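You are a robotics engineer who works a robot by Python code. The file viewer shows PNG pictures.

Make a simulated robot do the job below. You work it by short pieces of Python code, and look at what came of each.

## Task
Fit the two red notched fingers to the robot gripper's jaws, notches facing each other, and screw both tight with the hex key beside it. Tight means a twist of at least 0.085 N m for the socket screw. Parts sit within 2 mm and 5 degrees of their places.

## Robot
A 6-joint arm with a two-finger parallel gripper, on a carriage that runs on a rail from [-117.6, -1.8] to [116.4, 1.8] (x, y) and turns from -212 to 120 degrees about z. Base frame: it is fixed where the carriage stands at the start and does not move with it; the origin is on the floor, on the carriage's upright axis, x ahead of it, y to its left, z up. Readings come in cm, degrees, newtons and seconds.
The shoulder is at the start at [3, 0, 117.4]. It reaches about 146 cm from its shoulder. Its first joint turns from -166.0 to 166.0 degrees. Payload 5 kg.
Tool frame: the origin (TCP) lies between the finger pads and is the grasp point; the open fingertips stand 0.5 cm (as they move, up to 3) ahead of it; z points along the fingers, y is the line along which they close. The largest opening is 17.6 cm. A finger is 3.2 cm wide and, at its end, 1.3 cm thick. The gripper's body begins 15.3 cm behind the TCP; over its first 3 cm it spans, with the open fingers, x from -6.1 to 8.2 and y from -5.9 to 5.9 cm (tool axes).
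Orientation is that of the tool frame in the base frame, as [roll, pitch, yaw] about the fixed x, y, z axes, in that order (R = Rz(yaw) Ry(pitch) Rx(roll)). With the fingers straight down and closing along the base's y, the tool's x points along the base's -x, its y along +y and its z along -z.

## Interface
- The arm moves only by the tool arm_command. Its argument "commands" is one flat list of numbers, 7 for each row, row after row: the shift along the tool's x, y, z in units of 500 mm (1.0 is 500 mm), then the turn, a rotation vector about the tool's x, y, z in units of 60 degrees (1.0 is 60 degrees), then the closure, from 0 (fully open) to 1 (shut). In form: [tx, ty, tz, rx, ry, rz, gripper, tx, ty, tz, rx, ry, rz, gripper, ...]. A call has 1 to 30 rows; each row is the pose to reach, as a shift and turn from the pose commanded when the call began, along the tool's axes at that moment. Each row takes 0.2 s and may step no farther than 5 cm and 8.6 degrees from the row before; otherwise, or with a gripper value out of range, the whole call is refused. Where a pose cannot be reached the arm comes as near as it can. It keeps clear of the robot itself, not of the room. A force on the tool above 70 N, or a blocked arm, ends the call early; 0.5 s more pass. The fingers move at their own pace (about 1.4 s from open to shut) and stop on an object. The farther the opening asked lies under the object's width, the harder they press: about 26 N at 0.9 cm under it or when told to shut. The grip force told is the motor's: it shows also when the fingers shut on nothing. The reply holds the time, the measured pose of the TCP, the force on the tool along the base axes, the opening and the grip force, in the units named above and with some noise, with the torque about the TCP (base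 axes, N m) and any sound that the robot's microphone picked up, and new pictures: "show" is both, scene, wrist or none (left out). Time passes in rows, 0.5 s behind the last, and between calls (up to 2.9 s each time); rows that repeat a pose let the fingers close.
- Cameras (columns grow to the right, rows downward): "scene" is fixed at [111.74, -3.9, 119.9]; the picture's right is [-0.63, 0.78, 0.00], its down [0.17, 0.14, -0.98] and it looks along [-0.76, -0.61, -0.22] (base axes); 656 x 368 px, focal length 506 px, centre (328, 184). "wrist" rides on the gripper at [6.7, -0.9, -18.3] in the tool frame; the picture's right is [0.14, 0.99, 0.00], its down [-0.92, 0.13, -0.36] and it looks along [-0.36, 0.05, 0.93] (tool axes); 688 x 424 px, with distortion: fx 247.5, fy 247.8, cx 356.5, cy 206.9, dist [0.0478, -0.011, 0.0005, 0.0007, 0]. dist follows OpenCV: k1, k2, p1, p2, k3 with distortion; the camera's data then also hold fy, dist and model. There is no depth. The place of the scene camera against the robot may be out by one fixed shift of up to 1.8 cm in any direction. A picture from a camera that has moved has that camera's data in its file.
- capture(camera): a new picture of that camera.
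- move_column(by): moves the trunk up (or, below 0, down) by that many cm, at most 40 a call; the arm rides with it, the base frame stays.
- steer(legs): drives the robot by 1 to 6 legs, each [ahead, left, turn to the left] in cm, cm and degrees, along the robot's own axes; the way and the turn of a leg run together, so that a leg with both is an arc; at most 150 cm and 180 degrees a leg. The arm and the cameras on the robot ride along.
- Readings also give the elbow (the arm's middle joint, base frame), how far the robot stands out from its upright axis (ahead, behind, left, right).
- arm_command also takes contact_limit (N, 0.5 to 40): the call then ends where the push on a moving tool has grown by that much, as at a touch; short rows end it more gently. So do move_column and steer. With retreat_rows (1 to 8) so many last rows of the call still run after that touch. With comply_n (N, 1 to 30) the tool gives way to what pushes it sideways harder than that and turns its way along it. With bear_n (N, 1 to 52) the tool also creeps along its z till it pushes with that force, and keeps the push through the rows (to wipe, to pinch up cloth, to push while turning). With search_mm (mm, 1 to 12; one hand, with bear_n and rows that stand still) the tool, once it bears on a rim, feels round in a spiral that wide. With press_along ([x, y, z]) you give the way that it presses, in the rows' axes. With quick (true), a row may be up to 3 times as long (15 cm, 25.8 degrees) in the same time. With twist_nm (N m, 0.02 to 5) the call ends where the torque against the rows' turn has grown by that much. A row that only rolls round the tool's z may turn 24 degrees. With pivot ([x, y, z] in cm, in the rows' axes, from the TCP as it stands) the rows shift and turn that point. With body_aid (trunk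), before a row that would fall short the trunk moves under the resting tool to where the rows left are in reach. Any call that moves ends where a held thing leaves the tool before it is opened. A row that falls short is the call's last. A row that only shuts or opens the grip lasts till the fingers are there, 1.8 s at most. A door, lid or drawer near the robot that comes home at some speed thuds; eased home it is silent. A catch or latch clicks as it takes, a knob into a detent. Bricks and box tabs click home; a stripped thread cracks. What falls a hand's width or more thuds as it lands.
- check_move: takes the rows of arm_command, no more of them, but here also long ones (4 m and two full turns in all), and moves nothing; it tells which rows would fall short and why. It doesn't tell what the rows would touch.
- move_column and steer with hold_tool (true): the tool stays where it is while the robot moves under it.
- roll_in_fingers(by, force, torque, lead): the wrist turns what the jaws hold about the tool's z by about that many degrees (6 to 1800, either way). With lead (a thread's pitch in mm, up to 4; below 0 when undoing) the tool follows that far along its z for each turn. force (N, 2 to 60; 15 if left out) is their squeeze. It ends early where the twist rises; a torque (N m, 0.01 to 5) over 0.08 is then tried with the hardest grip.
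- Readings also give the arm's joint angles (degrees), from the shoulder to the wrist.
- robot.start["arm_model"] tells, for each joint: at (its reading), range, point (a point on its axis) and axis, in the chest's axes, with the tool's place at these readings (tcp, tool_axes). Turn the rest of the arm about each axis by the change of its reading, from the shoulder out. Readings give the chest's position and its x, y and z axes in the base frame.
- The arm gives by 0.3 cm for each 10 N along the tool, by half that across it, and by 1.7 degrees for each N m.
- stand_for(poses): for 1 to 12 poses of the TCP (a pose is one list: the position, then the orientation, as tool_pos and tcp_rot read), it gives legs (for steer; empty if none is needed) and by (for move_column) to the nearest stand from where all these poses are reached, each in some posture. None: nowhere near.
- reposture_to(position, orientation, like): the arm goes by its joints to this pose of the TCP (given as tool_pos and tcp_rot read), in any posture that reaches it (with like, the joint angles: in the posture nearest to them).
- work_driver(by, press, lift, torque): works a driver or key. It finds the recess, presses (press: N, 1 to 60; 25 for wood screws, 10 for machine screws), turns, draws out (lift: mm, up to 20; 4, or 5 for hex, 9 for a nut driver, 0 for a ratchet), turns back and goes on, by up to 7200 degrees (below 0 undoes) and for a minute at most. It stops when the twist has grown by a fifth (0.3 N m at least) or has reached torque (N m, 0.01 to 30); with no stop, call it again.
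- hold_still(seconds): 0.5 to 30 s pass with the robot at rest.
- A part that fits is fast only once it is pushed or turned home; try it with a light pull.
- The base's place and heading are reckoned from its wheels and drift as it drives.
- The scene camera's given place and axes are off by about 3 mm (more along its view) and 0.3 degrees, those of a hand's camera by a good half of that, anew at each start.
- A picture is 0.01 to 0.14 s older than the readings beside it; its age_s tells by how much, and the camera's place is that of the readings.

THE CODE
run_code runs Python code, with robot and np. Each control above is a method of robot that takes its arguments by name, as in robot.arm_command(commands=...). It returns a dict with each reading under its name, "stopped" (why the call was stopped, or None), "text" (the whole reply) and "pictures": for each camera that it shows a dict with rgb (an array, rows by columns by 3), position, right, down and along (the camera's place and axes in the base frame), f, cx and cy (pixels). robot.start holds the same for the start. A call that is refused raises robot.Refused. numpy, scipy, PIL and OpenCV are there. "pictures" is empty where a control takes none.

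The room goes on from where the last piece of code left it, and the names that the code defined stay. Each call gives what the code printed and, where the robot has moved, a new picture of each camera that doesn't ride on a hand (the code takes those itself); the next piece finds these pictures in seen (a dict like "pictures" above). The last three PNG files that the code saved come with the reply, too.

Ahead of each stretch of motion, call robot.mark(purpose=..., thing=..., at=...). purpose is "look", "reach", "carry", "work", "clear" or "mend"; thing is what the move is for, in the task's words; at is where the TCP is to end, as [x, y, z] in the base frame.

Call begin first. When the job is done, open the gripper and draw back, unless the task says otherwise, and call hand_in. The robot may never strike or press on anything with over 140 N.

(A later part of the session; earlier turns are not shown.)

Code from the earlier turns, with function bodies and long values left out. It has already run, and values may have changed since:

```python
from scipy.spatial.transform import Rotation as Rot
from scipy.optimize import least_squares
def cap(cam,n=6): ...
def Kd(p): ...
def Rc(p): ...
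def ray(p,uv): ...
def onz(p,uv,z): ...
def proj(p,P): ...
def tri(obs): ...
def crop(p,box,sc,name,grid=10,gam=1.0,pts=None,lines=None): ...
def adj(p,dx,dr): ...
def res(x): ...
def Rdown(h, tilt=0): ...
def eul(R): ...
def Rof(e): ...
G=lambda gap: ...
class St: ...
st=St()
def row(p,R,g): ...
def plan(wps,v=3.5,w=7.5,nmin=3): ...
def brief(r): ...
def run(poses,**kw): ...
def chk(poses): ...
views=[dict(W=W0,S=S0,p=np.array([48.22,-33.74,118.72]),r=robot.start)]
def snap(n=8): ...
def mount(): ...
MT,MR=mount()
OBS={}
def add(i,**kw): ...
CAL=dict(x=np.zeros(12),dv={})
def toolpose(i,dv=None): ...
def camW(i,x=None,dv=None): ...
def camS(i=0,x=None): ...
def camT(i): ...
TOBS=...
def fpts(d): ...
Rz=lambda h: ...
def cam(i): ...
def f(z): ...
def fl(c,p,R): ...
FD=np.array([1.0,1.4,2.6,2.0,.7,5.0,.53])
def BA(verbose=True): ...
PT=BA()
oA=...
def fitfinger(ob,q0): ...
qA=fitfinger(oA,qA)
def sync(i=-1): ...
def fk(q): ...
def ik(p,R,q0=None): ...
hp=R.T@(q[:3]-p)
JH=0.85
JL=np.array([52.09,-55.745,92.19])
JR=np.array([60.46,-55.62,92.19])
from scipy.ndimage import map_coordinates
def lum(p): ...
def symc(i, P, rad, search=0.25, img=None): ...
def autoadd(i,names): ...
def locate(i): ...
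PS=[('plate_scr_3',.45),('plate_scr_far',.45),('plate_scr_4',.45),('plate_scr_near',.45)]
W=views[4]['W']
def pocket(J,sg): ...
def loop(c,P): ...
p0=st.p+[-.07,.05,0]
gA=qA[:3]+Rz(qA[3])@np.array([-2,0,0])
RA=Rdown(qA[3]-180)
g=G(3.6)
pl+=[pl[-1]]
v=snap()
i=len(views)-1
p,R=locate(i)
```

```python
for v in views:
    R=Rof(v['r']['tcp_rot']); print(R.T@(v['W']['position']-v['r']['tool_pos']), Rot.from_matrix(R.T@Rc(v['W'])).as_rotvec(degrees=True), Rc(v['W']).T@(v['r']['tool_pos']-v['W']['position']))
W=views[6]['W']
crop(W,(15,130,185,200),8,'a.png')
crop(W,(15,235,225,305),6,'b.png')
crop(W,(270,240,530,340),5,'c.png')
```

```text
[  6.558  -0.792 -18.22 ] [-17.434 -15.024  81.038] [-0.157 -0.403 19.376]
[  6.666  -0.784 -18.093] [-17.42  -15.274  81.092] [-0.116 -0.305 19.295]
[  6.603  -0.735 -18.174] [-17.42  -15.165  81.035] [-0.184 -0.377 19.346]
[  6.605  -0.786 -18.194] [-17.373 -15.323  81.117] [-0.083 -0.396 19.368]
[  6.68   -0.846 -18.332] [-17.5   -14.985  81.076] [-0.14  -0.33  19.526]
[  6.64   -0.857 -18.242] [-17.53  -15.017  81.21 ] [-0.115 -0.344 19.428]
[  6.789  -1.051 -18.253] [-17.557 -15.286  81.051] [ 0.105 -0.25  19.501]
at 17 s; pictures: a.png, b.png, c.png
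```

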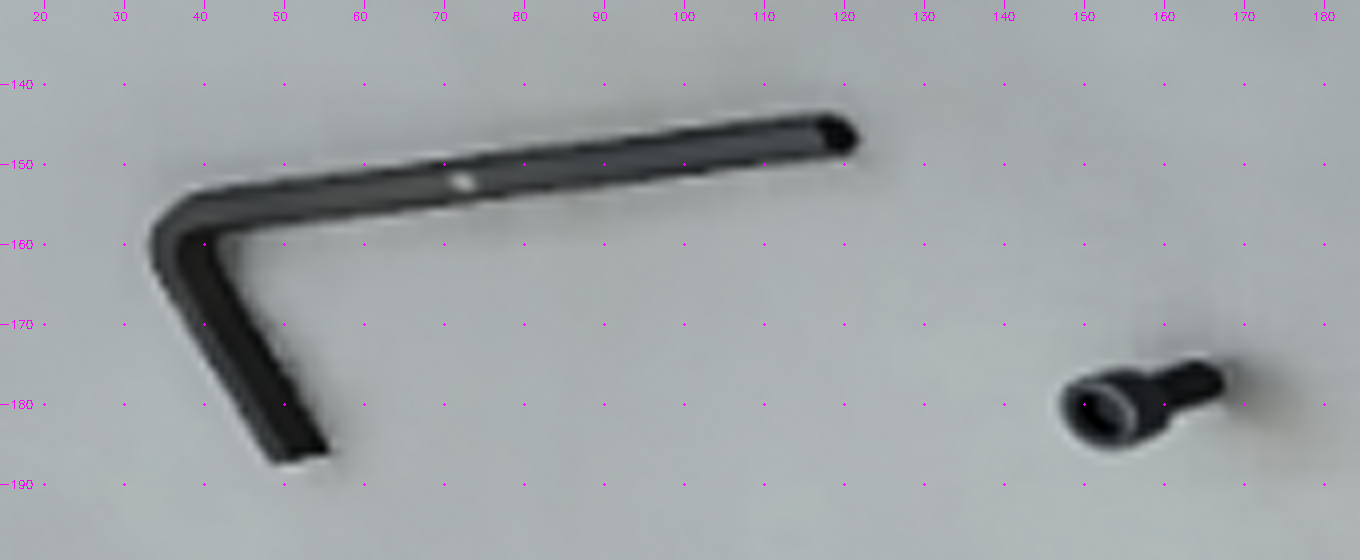

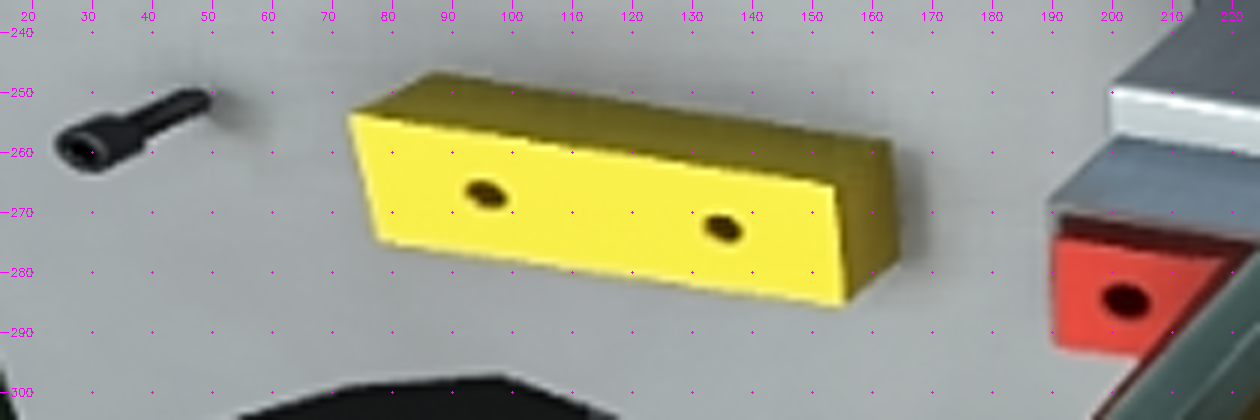

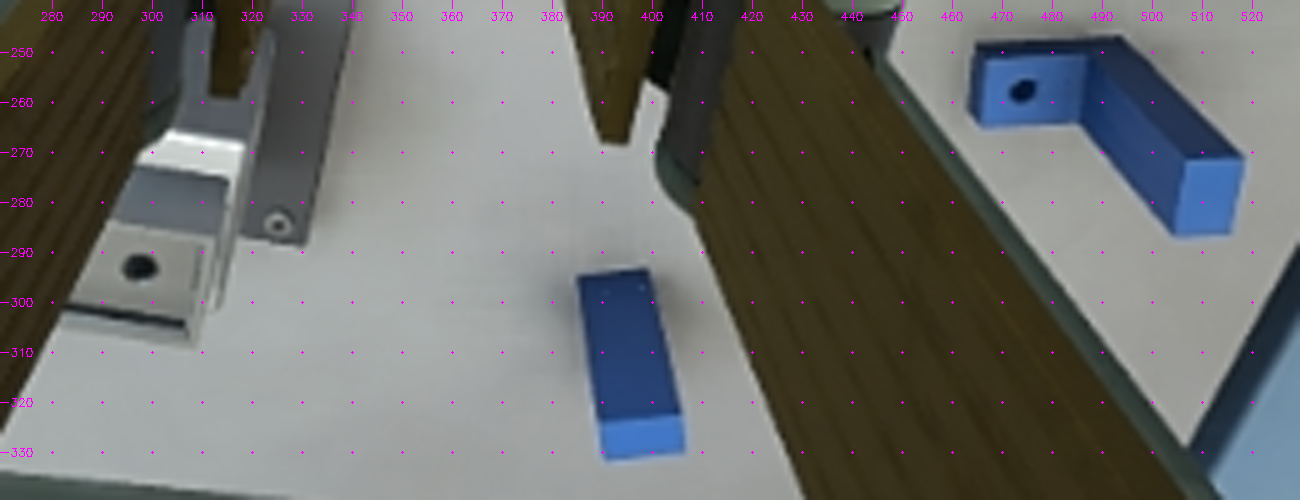

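```python
add(6,key_long=(119,146.2),key_short=(52,187),screwA_head=(151.8,181.3),screwB_head=(28.6,259.6),yel_hole=(95.6,267),yel_hole2=(135.1,272.7),yel_c=(72.3,253.3),yel_c2=(154,265.3),yel_c3=(155.7,286),yel_c4=(77.3,275),plate_scr_4=(325.1,284.5),blue2_hole=(474.1,257.6))
add(4,key_long=(454,35.5),screwA_head=(425.7,73.8),yel_hole2=(315.1,20.1),yel_c2=(327.8,48.2),yel_c3=(299.2,43))
add(0,yel_hole2=(207,75.4),yel_c2=(217,90.5),yel_c3=(199.5,87.8),yel_c4=(193.2,29.8))
add('S',screwB_head=(355.8,230.3)); add(1,screwA_head=(498.9,16.7))
def BA(verbose=True):
    names=[k for k in OBS if len(OBS[k])>=2]; vs=sorted({i for k in names for i in OBS[k] if i!='S'}|{t[0] for t in TOBS})
    X0=[tri([(cam(i),uv) for i,uv in OBS[k].items()])[0] for k in names]
    def f(z,det=False):
        x=z[:12]; dv={i:z[12+6*j:18+6*j] for j,i in enumerate(vs)}; X=z[12+6*len(vs):].reshape(-1,3)
        C={i:camW(i,x,dv[i]) for i in vs}; C['S']=camS(0,x); r=[]; TP={i:toolpose(i,dv[i]) for i in vs}
        for i in C:
            js=[j for j,k in enumerate(names) if i in OBS[k]]
            if js: r+=list(((proj(C[i],X[js])-np.array([OBS[names[j]][i] for j in js]))/.3).ravel())
        for i,c,P,uv in TOBS:
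            p,R=TP[i]; e=proj(C['S' if c=='S' else i],p+R@np.array(P))[0]-uv; r+=list(e/.7)
            if det and np.abs(e).max()>.8: print('tip',i,c,P,e.round(1))
        r+=list(x[:3]/1.2)+list(x[3:6]/.3)+list(x[6:9]/.2)+list(x[9:12]/.2)
        for i in vs:
            r+=list(dv[i][:3]/.1)+list(dv[i][3:]/.15)+list((TP[i][0]-views[i]['r']['tool_pos'])/.07)+list(Rot.from_matrix(TP[i][1]@Rof(views[i]['r']['tcp_rot']).T).as_rotvec(degrees=True)/.12)
        if det:
            for j,k in enumerate(names):
                e={i:tuple((proj(C[i],X[j])[0]-uv).round(1).tolist()) for i,uv in OBS[k].items()}
                print(k,X[j],{i:a for i,a in e.items() if np.abs(a).max()>.55})
            for i in vs: print(i,dv[i],'vs reading',TP[i][0]-views[i]['r']['tool_pos'],'vs cmd',TP[i][0]-views[i]['p'])
        return np.array(r)
    z0=np.r_[CAL['x'],np.concatenate([CAL['dv'].get(i,np.zeros(6)) for i in vs]),np.ravel(X0)]
    o=least_squares(f,z0,loss='soft_l1',f_scale=1.5,max_nfev=12); z=o.x
    CAL['x']=z[:12]; CAL['dv'].update({i:z[12+6*j:18+6*j] for j,i in enumerate(vs)})
    print('cost',o.cost,'cal',z[:12],'mount',MT+z[6:9])
    if verbose: f(z,True)
    return dict(zip(names,z[12+6*len(vs):].reshape(-1,3)))
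PT=BA()
qA=fitfinger(oA+[(6,'bfr',(348.5,167)),(6,'bfl',(366,169.2)),(6,'ftr',(344.6,199)),(6,'ftl',(362,201.3))],qA); gA=qA[:3]+Rz(qA[3])@np.array([-2,0,0]); print(gA)
tgt=np.array([gA[0],gA[1],89.4]); print(tgt-st.p)
assert np.linalg.norm((tgt-st.p)[:2])<.3
r=run(plan([(tgt,RA,G(2.9))],v=1.5)+[(tgt,RA,G(2.9)),(tgt,RA,G(0.9))])
v=snap(); i=len(views)-1
autoadd(i,[PS[1],('yel_hole',.5),('yel_hole2',.5),('blue2_hole',.5)])
p,R=locate(i); print(p,eul(R),st.p)
crop(v['W'],(310,140,410,240),9,'b.png',gam=.7,lines=fl(camW(i),qA[:3],Rz(qA[3])))
crop(v['S'],(260,270,360,350),9,'c.png',lines=fl(camS(i),qA[:3],Rz(qA[3])))
```

```text
cost 48.961271305343374 cal [-0.67  -0.289 -1.923  0.108  0.136 -0.17  -0.023 -0.115 -0.021  0.115 -0.219  0.01 ] mount [  6.589  -0.903 -18.178]
tip 0 W (1.6, 8.8, 0.5) [-1.  0.]
tip 1 S (-1.6, -2, 2.9) [ 1.2 -0.5]
tip 1 S (1.6, -2, 2.9) [ 0.4 -2.2]
plate_scr_far [ 49.497 -51.569  85.064] {}
plate_scr_near [ 62.876 -51.354  85.027] {}
key_short [ 31.352 -53.596  84.193] {}
key_long [ 38.834 -47.388  84.104] {}
key_bend [ 30.435 -50.505  84.213] {}
screwA_head [ 43.104 -49.842  85.839] {0: (-0.6, -0.1)}
screwB_tip [ 29.05  -62.491  84.066] {}
yel_hole [ 35.686 -62.445  85.468] {}
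jawL_hole [ 52.071 -55.688  92.152] {}
redA_hole [ 64.047 -46.781  84.657] {}
blueport1 [ 54.172 -52.559  87.141] {}
blueport2 [ 58.177 -52.444  87.202] {}
redA_notch [ 63.847 -44.699  88.861] {}
yel_c [ 33.462 -60.959  85.488] {}
plate_scr_4 [ 62.997 -59.736  85.017] {}
jawR_hole [ 60.461 -55.58   92.094] {}
redB_notch [ 75.183 -66.704  88.826] {}
blue1_hole [ 73.079 -62.63   84.653] {}
blue2_hole [ 80.361 -51.922  84.667] {}
plate_scr_3 [ 49.628 -59.954  85.11 ] {}
redB_hole [ 73.959 -68.365  84.582] {}
jR_py_out [ 61.767 -54.219  92.499] {}
jR_oy_out [ 61.8   -56.866  92.467] {}
pR1 [ 57.715 -56.717  92.483] {}
pR2 [ 57.709 -54.495  92.508] {}
pR3 [ 61.568 -54.407  92.472] {}
pR4 [ 61.59  -56.704  92.439] {}
jL_oy_in [ 55.017 -57.012  92.5  ] {}
jL_py_in [ 54.987 -54.349  92.536] {}
screwB_head [ 28.895 -62.577  85.832] {}
yel_hole2 [ 40.063 -62.412  85.427] {}
yel_c2 [ 42.29  -60.857  85.419] {}
yel_c3 [ 42.322 -63.937  85.443] {}
yel_c4 [ 33.48  -64.043  85.481] {}
0 [ 0.002 -0.01  -0.049 -0.037 -0.063 -0.024] vs reading [0.029 0.015 0.006] vs cmd [-0.001  0.015 -0.034]
1 [ 0.004 -0.003  0.024 -0.035  0.105  0.056] vs reading [-0.012 -0.037 -0.032] vs cmd [-0.042  0.023 -0.102]
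2 [-0.006  0.029 -0.071  0.032 -0.072 -0.057] vs reading [-0.04   0.067 -0.052] vs cmd [ 0.092 -0.291  0.068]
4 [ 0.102  0.039 -0.077 -0.067 -0.044  0.044] vs reading [0.011 0.029 0.093] vs cmd [ 0.103 -0.087 -0.028]
5 [-0.021  0.034 -0.054 -0.105 -0.     0.071] vs reading [-0.06   0.006  0.029] vs cmd [-0.06   0.006  0.029]
6 [ 0.239 -0.168  0.     0.058 -0.031  0.014] vs reading [-0.03  -0.067  0.118] vs cmd [0.066 0.085 0.008]
fit [ 64.037 -46.781  83.924 274.648] 0.5333861802657225
[ 63.875 -44.788  83.924]
[ 0.001  0.054 -3.8  ]
{'stopped': None, 'time_s': 18.7, 'tool_pos': [64.06, -44.79, 89.34], 'tcp_rot': [180.0, 0.0, 94.3], 'contact_force': [0.1, 0.7, 0.3], 'ft_torque': [0.0, 0.01, 0.0], 'finger_gap': 2.02, 'grasp_force': 26.2, 'joint angles': [36.3, 43.9, 0.0, 106.2, 0.0, 29.9, 49.3]}
   mean force : [-0.08, -0.23, -0.14]
   joints allow a turn about the tool's z of : [120.0, -220.0]
view 7
plate_scr_far (197.81, 220.27) 0.11 pred [200.5 221.2]
yel_hole (58.45, 288.64) 0.02 pred [ 61.3 289.3]
yel_hole2 (103.89, 294.73) 0.01 pred [106.7 295.3]
blue2_hole (489.26, 276.9) 0.02 pred [489.3 277.1]
locate [ 0.161 -0.119 -0.122  0.03   0.067  0.016] [ 0.4 -0.  -0.1  0.1 -0.2 -0.1  0.1  0.1]
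[ 63.976 -44.734  89.385] [-179.996    0.077   94.416] [ 63.875 -44.788  89.4  ]
at 19 s; pictures: scene, b.png, c.png
```

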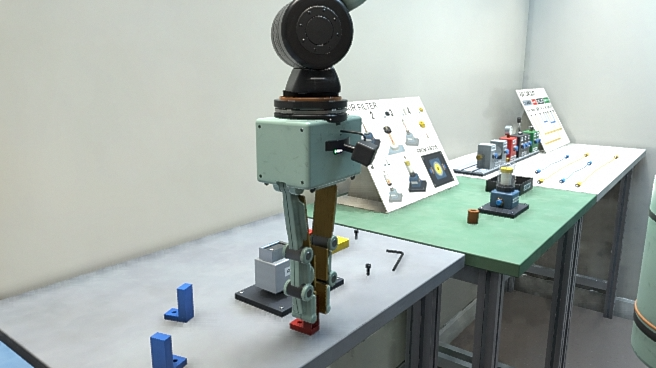

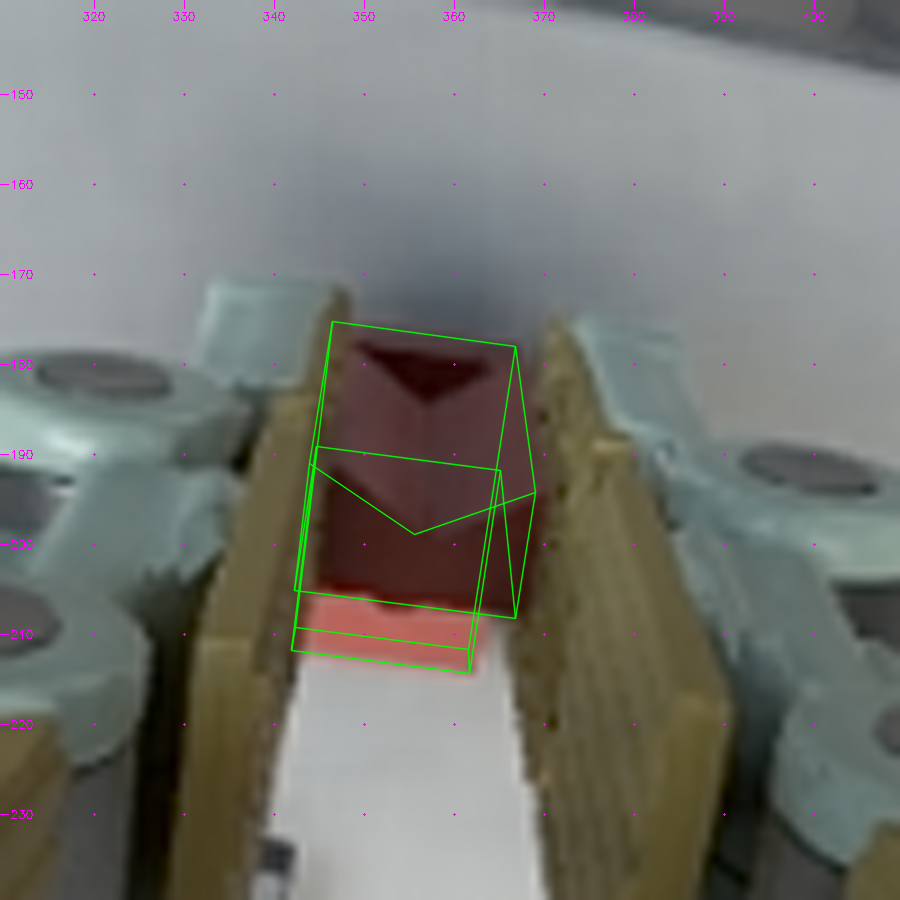

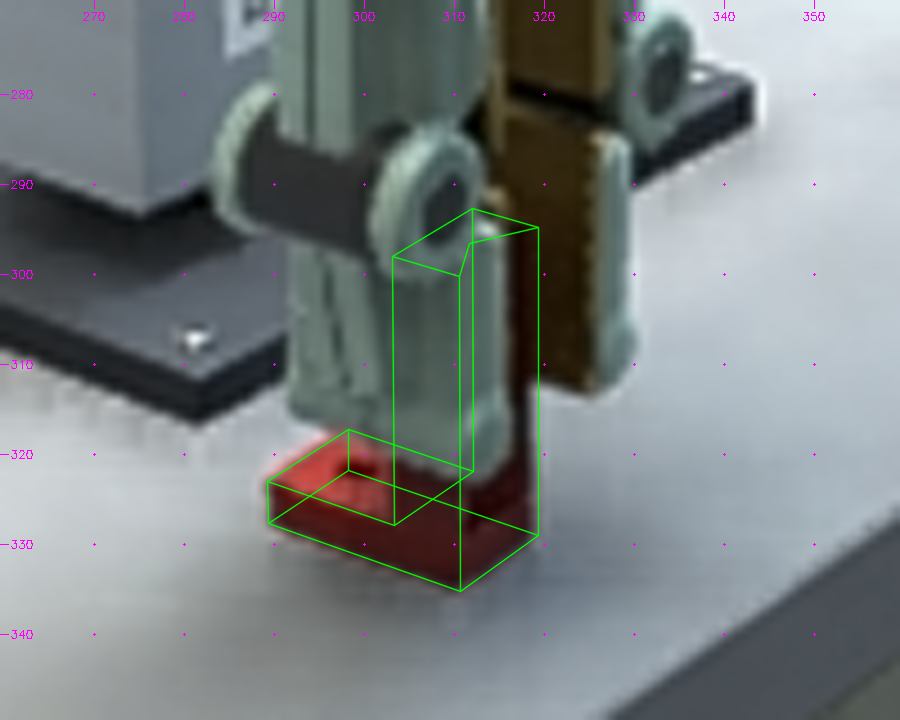

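```python
hp=R.T@(qA[:3]-p); hp[1]=0; hR=Rdown(180).T@Rz(0); print(hp)
JL=np.array([52.07,-55.705,92.12]); JR=np.array([60.46,-55.58,92.10])
st.p=st.p+[.07,.03,0]
Rt=Rdown(180+JH); pt=JR-Rt@hp; print(pt)
robot.mark(purpose='carry',thing='red notched finger to the right jaw',at=pt.tolist())
g=st.g
pl=plan([(st.p+[0,0,4],st.R,g),(st.p+[-1,-2,10],Rdown(130),g),(pt+[1.0,1.5,2.4],Rdown(177),g),(pt+[0,0,1.2],Rt,g)])
pl+=[pl[-1]]*2
r=run(pl)
v=snap(); i=len(views)-1
PT['footL']=JL+[0,0,.7]; OBS['footL']={}
autoadd(i,PS[:2]+[('yel_hole2',.5)])
p,R=locate(i);print('hole now',p+R@hp,'target',JR, eul(R))
crop(v['W'],(0,0,688,424),2,'a.png',grid=50)
crop(v['W'],(310,90,410,230),7,'b.png',gam=.7,lines=fl(camW(i),p+R@hp,R@hR)+loop(camW(i),pocket(JR,1))+fl(camW(i),JL,Rz(180+JH)))
crop(v['S'],(230,180,340,280),10,'c.png',lines=fl(camS(i),p+R@hp,R@hR))
```

```text
[-2.038  0.     5.464]
[ 58.422 -55.61   97.564]
time_s: 20.0
tool_pos: [63.91, -45.27, 96.32]
tcp_rot: [179.7, -0.3, 106.3]
contact_force: [0.1, 0.3, 0.5]
ft_torque: [0.0, 0.02, -0.01]
finger_gap: 0.8
grasp_force: 0.0
joint angles: [36.8, 39.2, 0.0, 104.6, 0.5, 36.3, 36.5]
elbow: [38.6, -26.68, 164.88]
joints allow a turn about the tool's z of: [130.0, -210.0]
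trunk travel left (down, up): [-14.1, 20.9]
robot x, y, heading: [0.11, -0.17, -0.0]
stands out: [139.6, 140.8, 33.9, 52.5]
chest position: [0.0, -0.02, 117.44]
chest axes: [[1.0, 0.0, 0.0], [0.0, 1.0, 0.0], [0.0, 0.0, 1.0]]
stopped in row 4: the held thing left the tool; the commanded pose is now the measured one
{'stopped': 'stopped in row 4: the held thing left the tool; the commanded pose is now the measured one', 'time_s': 20.0, 'tool_pos': [63.91, -45.27, 96.32], 'tcp_rot': [179.7, -0.3, 106.3], 'contact_force': [0.1, 0.3, 0.5], 'ft_torque': [0.0, 0.02, -0.01], 'finger_gap': 0.8, 'grasp_force': 0.0, 'joint angles': [36.8, 39.2, 0.0, 104.6, 0.5, 36.3, 36.5]}
   joints allow a turn about the tool's z of : [130.0, -210.0]
   stopped in row 4 : the held thing left the tool; the commanded pose is now the measured one
view 8
plate_scr_3 (212.31, 227.54) 0.49 pred [210.4 228.3]
plate_scr_far (224.45, 167.54) 0.06 pred [225.2 169.7]
yel_hole2 (124.64, 215.68) 0.01 pred [125.4 217.6]
locate [ 0.119 -0.153  0.058 -0.006 -0.052  0.059] [ 0.1  0.3 -0.1  0.1]
hole now [ 64.444 -47.177  90.839] target [ 60.46 -55.58  92.1 ] [179.837  -0.188 106.385]
at 20 s; pictures: scene, a.png, b.png, c.png
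```

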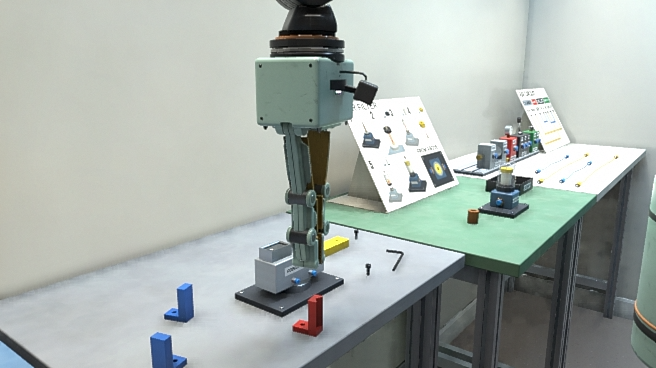

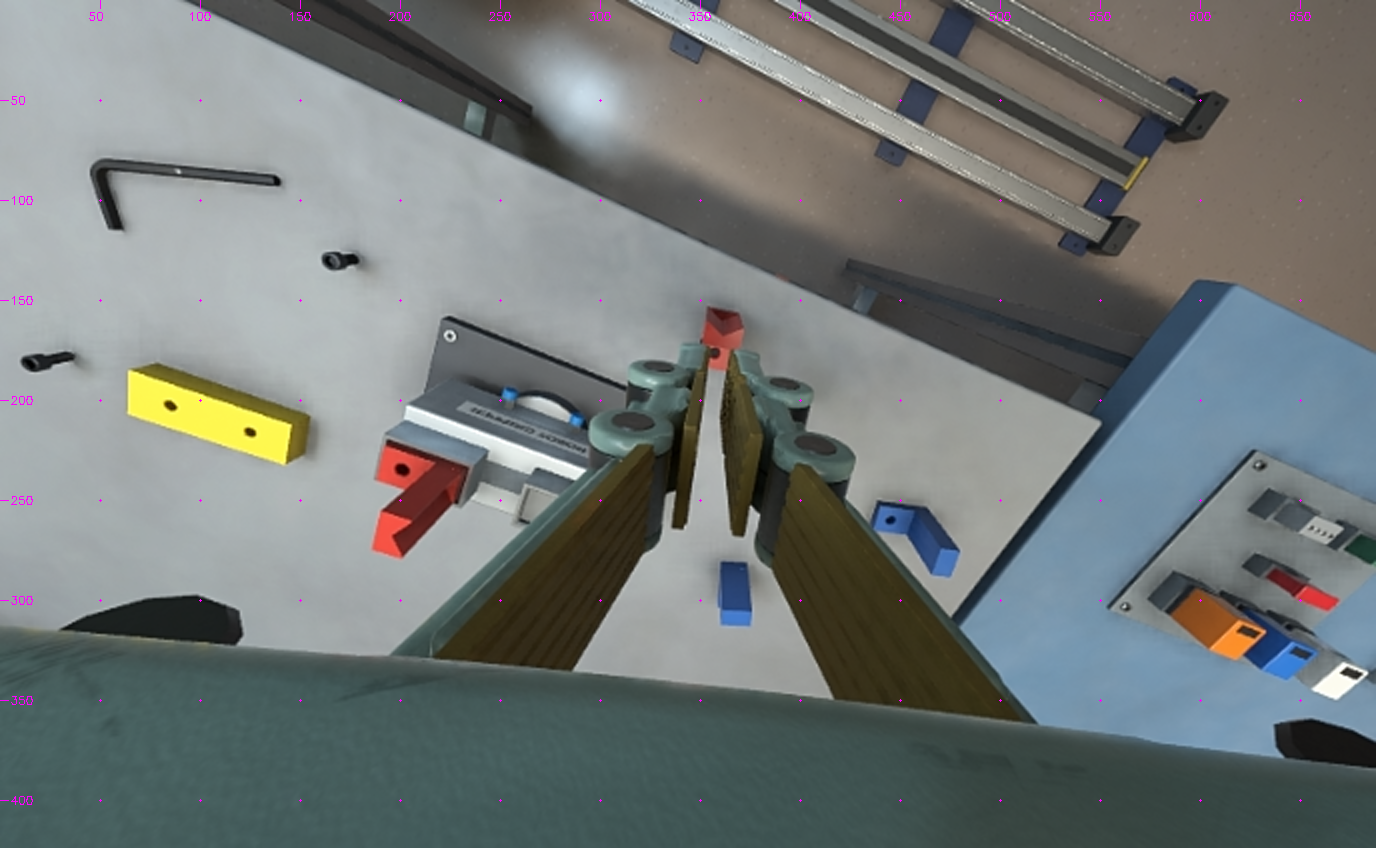

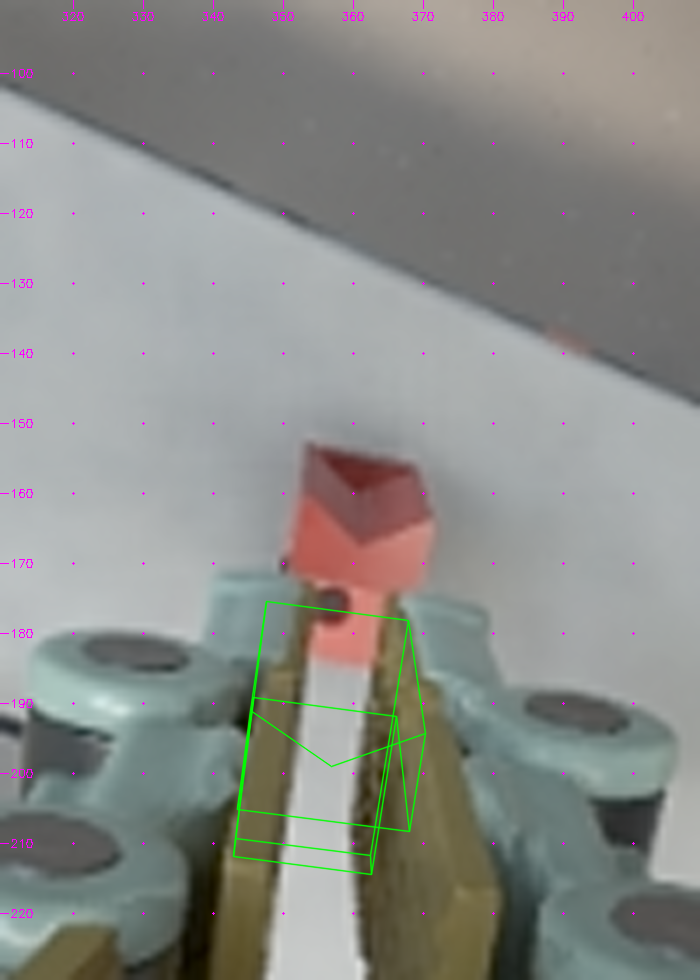

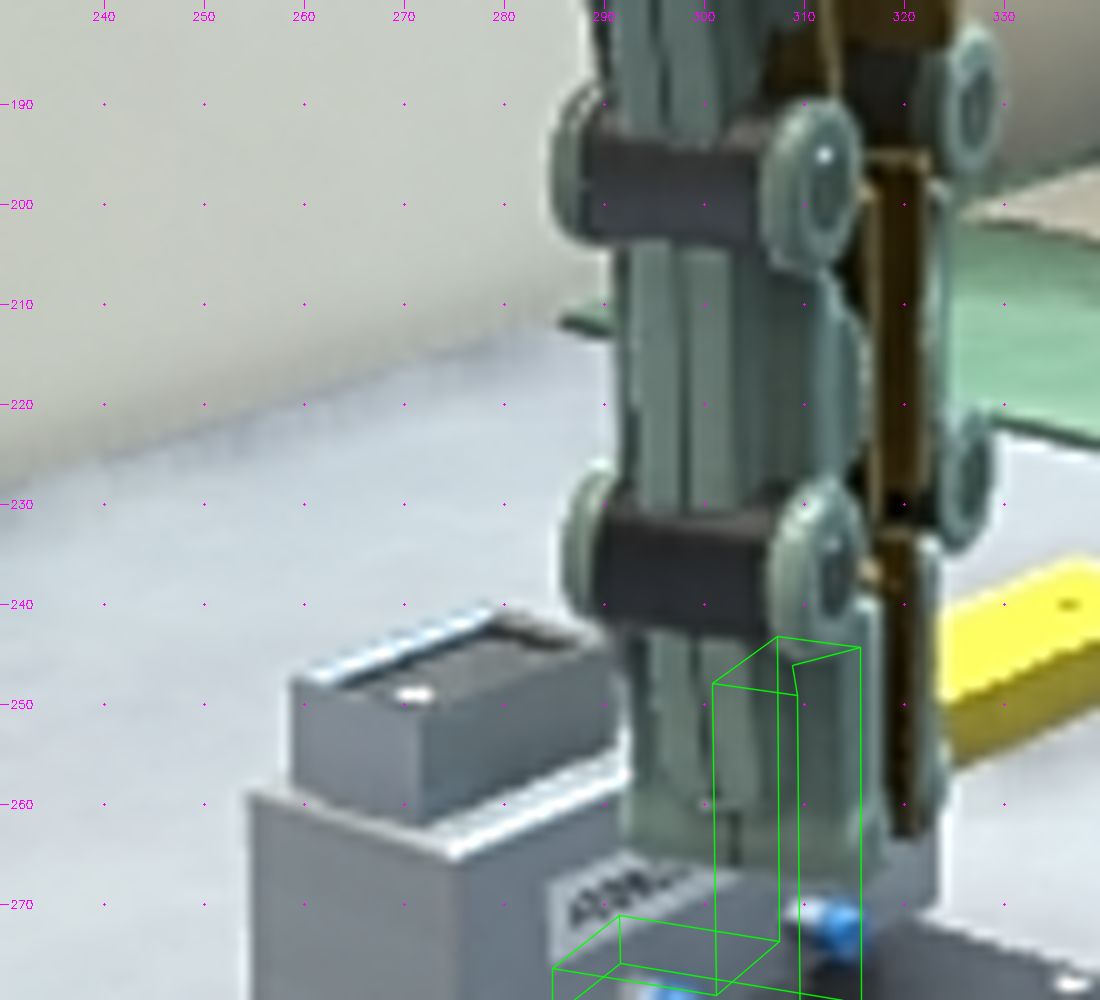

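```python
autoadd(8,[('yel_hole',.5),('blue2_hole',.5)]); p,R=locate(8)
qA=fitfinger([(8,'hole',(356.8,176)),(8,'notch',(360.8,167.7)),(8,'bfr',(353.3,152.7)),(8,'bfl',(369,156)),(8,'tfr',(352.3,160.7)),(8,'tfl',(371.7,163.8)),(8,'tbl',(369.5,174.5))],[64,-46,83.92,290])
P=fpts(FD)
ob=[(8,'hole',(356.8,176)),(8,'notch',(360.8,167.7)),(8,'bfr',(353.3,152.7)),(8,'bfl',(369,156)),(8,'tfr',(352.3,160.7)),(8,'tfl',(371.7,163.8)),(8,'tbl',(369.5,174.5))]
o=least_squares(lambda q:np.concatenate([proj(cam(i),np.r_[q[:2],83.92]+Rz(q[2])@P[k])[0]-uv for i,k,uv in ob]),[64,-46,290]); qA=np.r_[o.x[:2],83.92,o.x[2]]; print(qA,np.abs(o.fun).max())
crop(views[8]['S'],(270,280,350,345),12,'c.png',lines=fl(camS(8),qA[:3],Rz(qA[3])))
crop(views[8]['W'],(170,200,300,290),9,'b.png',lines=fl(camW(8),JL,Rz(180+JH)))
crop(views[8]['W'],(0,65,190,240),6,'a.png',pts=proj(camW(8),[PT[k] for k in ['key_long','key_short','screwA_head','screwB_head']]))
```

```text
yel_hole (84.75, 202.39) 0.01 pred [ 84.5 202.5]
blue2_hole (444.92, 259.67) 0.02 pred [444.6 259.6]
locate [ 0.113 -0.161  0.047 -0.013 -0.025  0.055] [ 0.2  0.3 -0.1  0.1 -0.2 -0.   0.   0.1]
fit [ 64.315 -46.096  83.803 283.882] 0.5742133673035426
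[ 64.303 -46.075  83.92  283.895] 0.619862686172695
at 20 s; pictures: c.png, b.png, a.png
```

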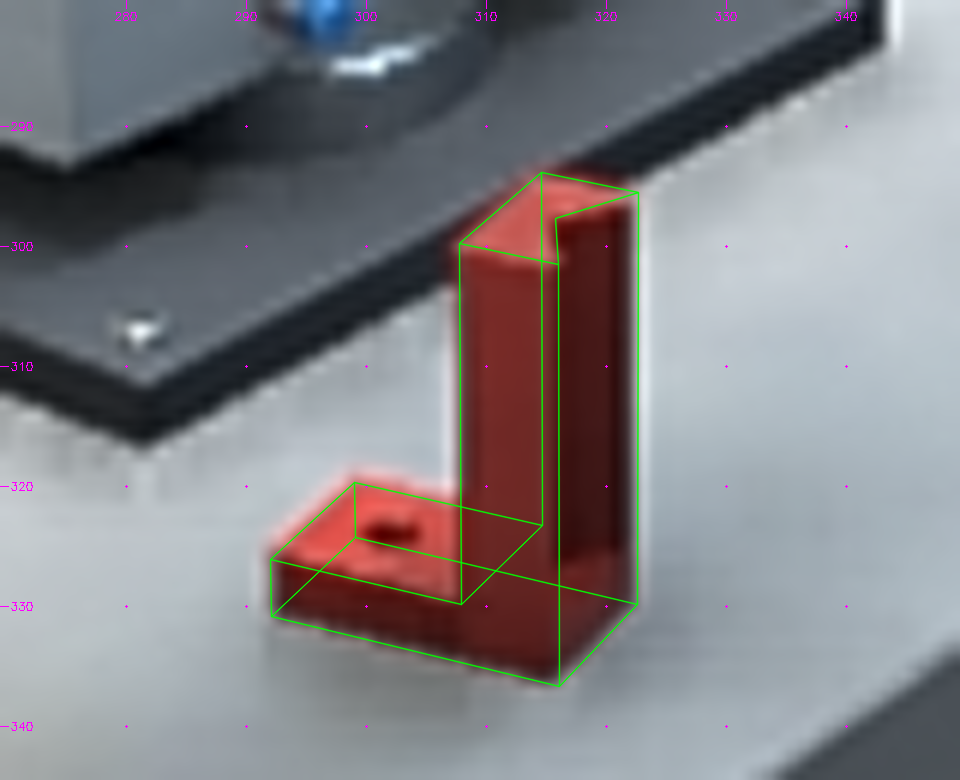

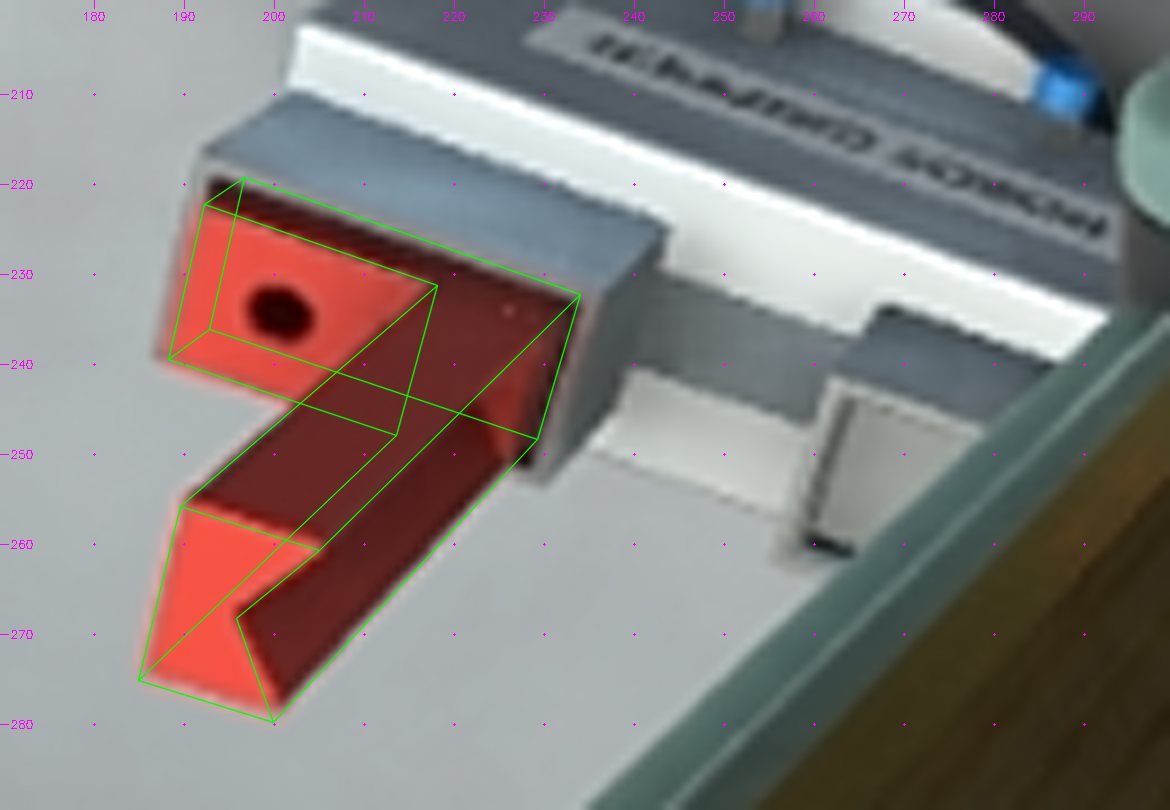

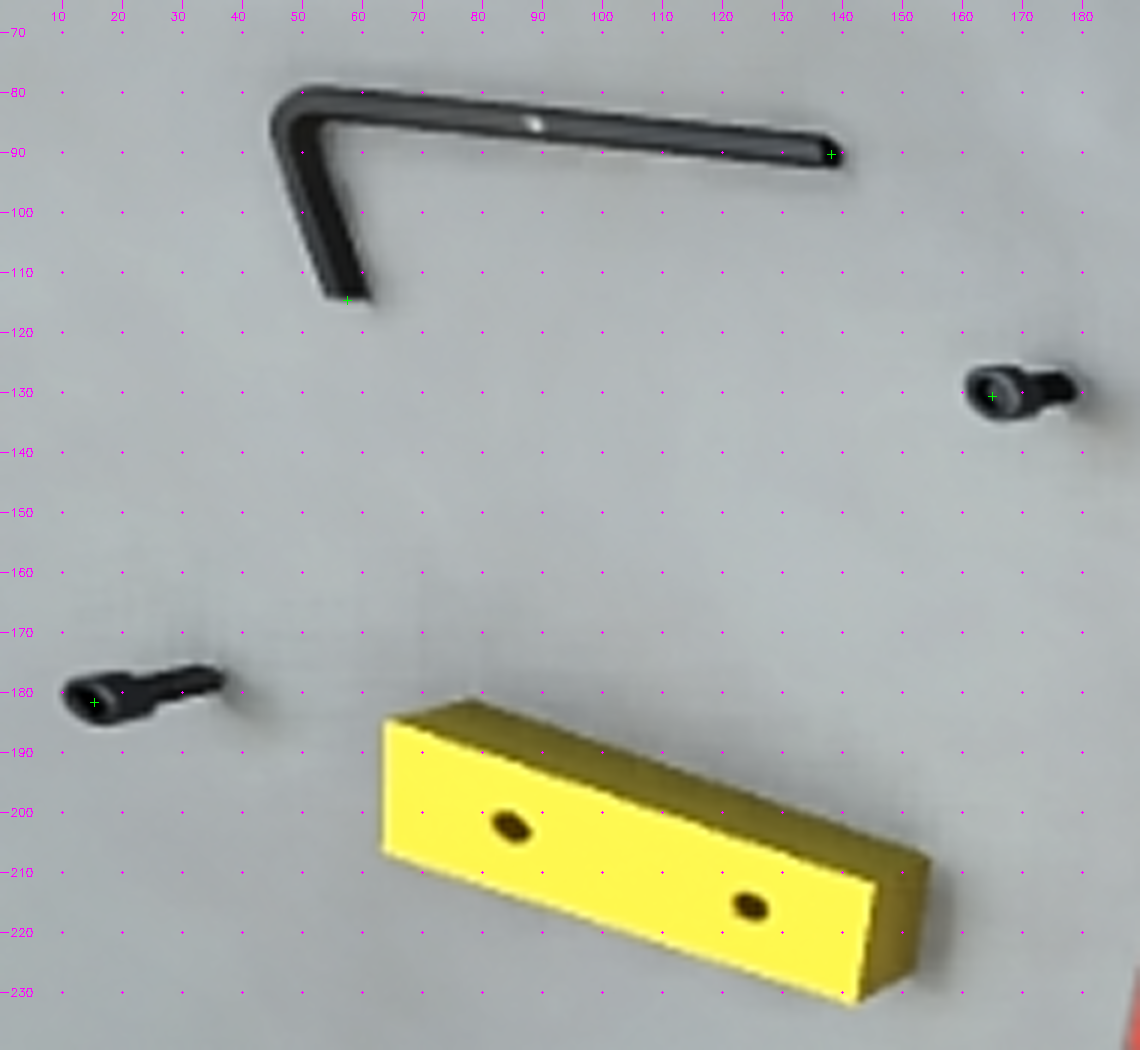

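```python
st.p=(p+np.array(st.last['tool_pos']))/2; st.R=Rot.from_matrix([R,Rof(st.last['tcp_rot'])]).mean().as_matrix()
gA=qA[:3]+Rz(qA[3])@np.array([-2,0,0]); RA=Rdown(qA[3]-180); tgt=np.array([gA[0],gA[1],88.8])
robot.mark(purpose='mend',thing='second red notched finger, grip anew after it slipped',at=tgt.tolist())
r=run(plan([(tgt+[0,0,4.6],RA,G(3.6)),(tgt,RA,G(3.2))],v=2)+[(tgt,RA,G(3.2)),(tgt,RA,1.0)])
v=snap(); i=len(views)-1
autoadd(i,[PS[1],('yel_hole',.5),('yel_hole2',.5),('blue2_hole',.5)])
p,R=locate(i); print(p,eul(R),st.p,eul(st.R))
crop(v['W'],(310,140,410,240),9,'b.png',gam=.7,lines=fl(camW(i),qA[:3],Rz(qA[3])))
crop(v['S'],(260,270,360,350),9,'c.png',lines=fl(camS(i),qA[:3],Rz(qA[3])))
```

```text
{'stopped': None, 'time_s': 22.2, 'tool_pos': [63.7, -44.23, 88.76], 'tcp_rot': [-180.0, -0.1, 104.0], 'contact_force': [-0.3, 0.5, -0.3], 'ft_torque': [0.03, -0.03, 0.01], 'finger_gap': 1.96, 'grasp_force': 25.6, 'joint angles': [36.1, 44.0, 0.0, 106.9, 0.2, 29.2, 39.8]}
   mean force : [0.02, 0.03, -0.02]
   joints allow a turn about the tool's z of : [130.0, -210.0]
view 9
plate_scr_far (185.68, 202.29) 0.13 pred [187.8 202.8]
yel_hole (16.63, 251.57) 0.02 pred [ 19.  251.9]
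yel_hole2 (67.33, 265.17) 0.01 pred [ 69.7 265.4]
blue2_hole (464.75, 303.3) 0.29 pred [468.7 300.5]
locate [ 0.155  0.161 -0.042  0.035  0.137  0.27 ] [-0.1  0.8 -0.2 -0.3  1.7 -1.1 -0.2 -0.1]
[ 63.784 -43.953  89.007] [-179.902   -0.028  104.308] [ 63.823 -44.134  88.8  ] [180.      0.    103.895]
at 22 s; pictures: scene, b.png, c.png
```

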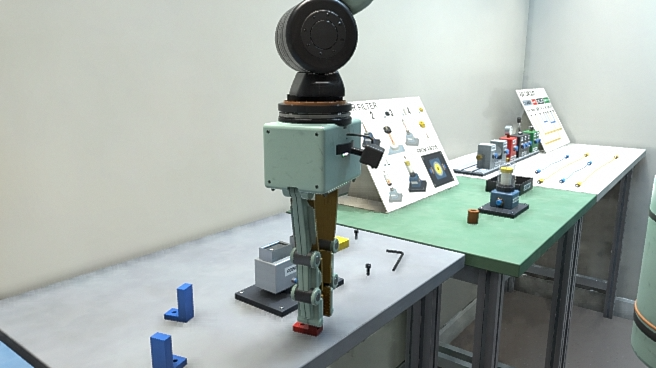

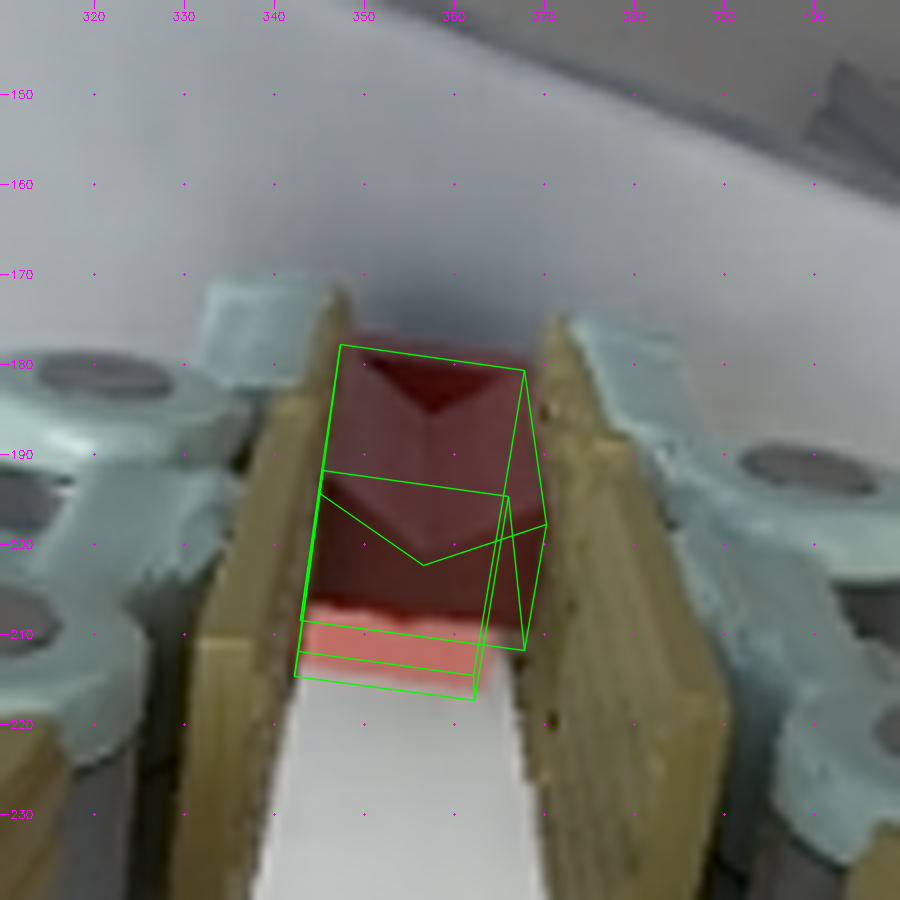

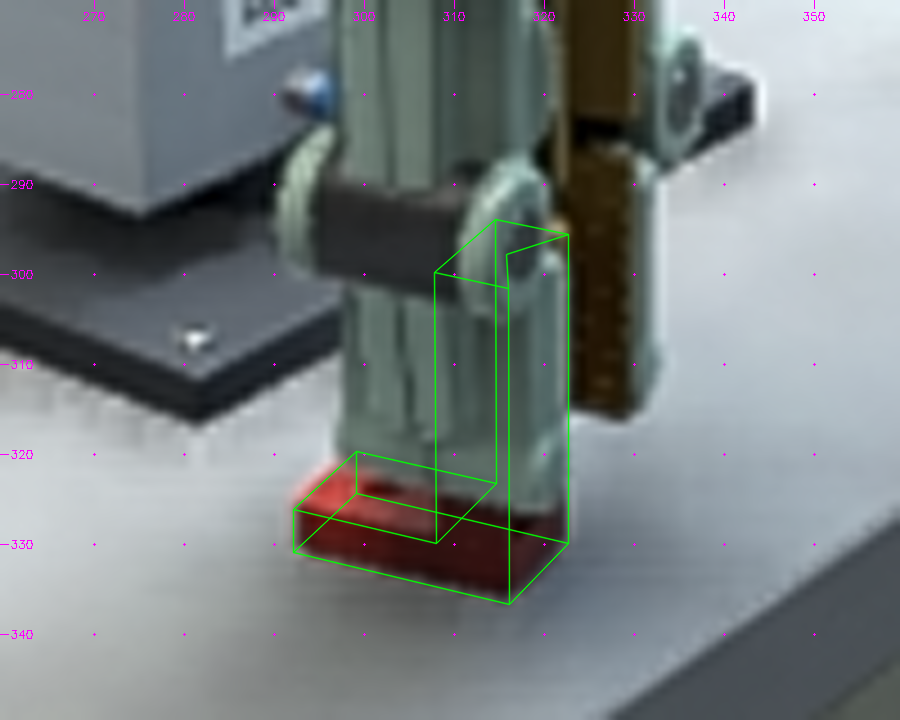

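```python
del OBS['blue2_hole'][9]
def autoadd(i,names,thr=.2):
    for k,rad in names:
        u0=proj(cam(i),PT[k])[0]
        if not(6<u0[0]<682 and 6<u0[1]<330): continue
        uv,e=symc(i,PT[k],rad); print(k,uv,round(e,2),'pred',u0.round(1))
        if e<thr: OBS[k][i]=uv
p,R=locate(9); hp=R.T@(qA[:3]-p); print(hp,p)
print('notch in tool',onz(camT(9),(357,200.3),hp[2]-5),'foot end',onz(camT(9),(353,214.5),hp[2]-.7),'top back',onz(camT(9),(350,207.2),hp[2]-5))
hp[1]=0
pt=JR-Rt@hp; print(pt)
robot.mark(purpose='carry',thing='red notched finger to the right jaw',at=pt.tolist())
g=st.g
pl=plan([(st.p+[0,0,4],st.R,g),(st.p+[-1,-2,10],Rdown(135),g),(pt+[1.0,1.5,2.4],Rdown(177),g),(pt+[0,0,1.2],Rt,g)],v=2.2,w=6.5)
pl+=[pl[-1]]*2
r=run(pl)
v=snap(); i=len(views)-1
autoadd(i,PS[:2]+[('yel_hole2',.5)])
p,R=locate(i);print('hole now',p+R@hp,'target',JR, eul(R))
crop(v['W'],(0,0,688,424),2,'a.png',grid=50)
crop(v['W'],(310,90,410,230),7,'b.png',gam=.7,lines=fl(camW(i),p+R@hp,R@hR)+loop(camW(i),pocket(JR,1))+fl(camW(i),JL,Rz(180+JH)))
crop(v['S'],(230,180,340,280),10,'c.png',lines=fl(camS(i),p+R@hp,R@hR))
```

```text
locate [ 0.094 -0.068 -0.138  0.013  0.062  0.004] [ 0.4  0.1 -0.2  0.   0.1  0.1]
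[-1.977  0.106  4.991] [ 63.723 -44.182  88.911]
notch in tool [ 0.088 -0.001 -0.009] foot end [-2.978  0.027  4.291] top back [-0.56  -0.468 -0.009]
[ 58.483 -55.609  97.091]
{'stopped': None, 'time_s': 26.2, 'tool_pos': [58.41, -55.57, 98.2], 'tcp_rot': [-179.7, -0.1, -179.3], 'contact_force': [0.1, 0.7, 0.0], 'ft_torque': [-0.01, 0.03, -0.01], 'finger_gap': 1.96, 'grasp_force': 26.1, 'joint angles': [44.9, 39.5, 0.0, 100.6, -0.4, 39.8, -45.3]}
   mean force : [-0.04, -0.2, -0.77]
   joints allow a turn about the tool's z of : [210.0, -120.0]
view 10
plate_scr_3 (331.55, 82.82) 0.05 pred [331.2  82.8]
plate_scr_far (404.53, 93.73) 0.06 pred [403.8  93.8]
locate [ 0.001 -0.044 -0.131 -0.014  0.023  0.014] [-0.2  0.1 -0.1  0. ]
hole now [ 60.446 -55.611  93.33 ] target [ 60.46 -55.58  92.1 ] [-179.642   -0.005 -179.282]
at 26 s; pictures: scene, a.png, b.png, c.png
```

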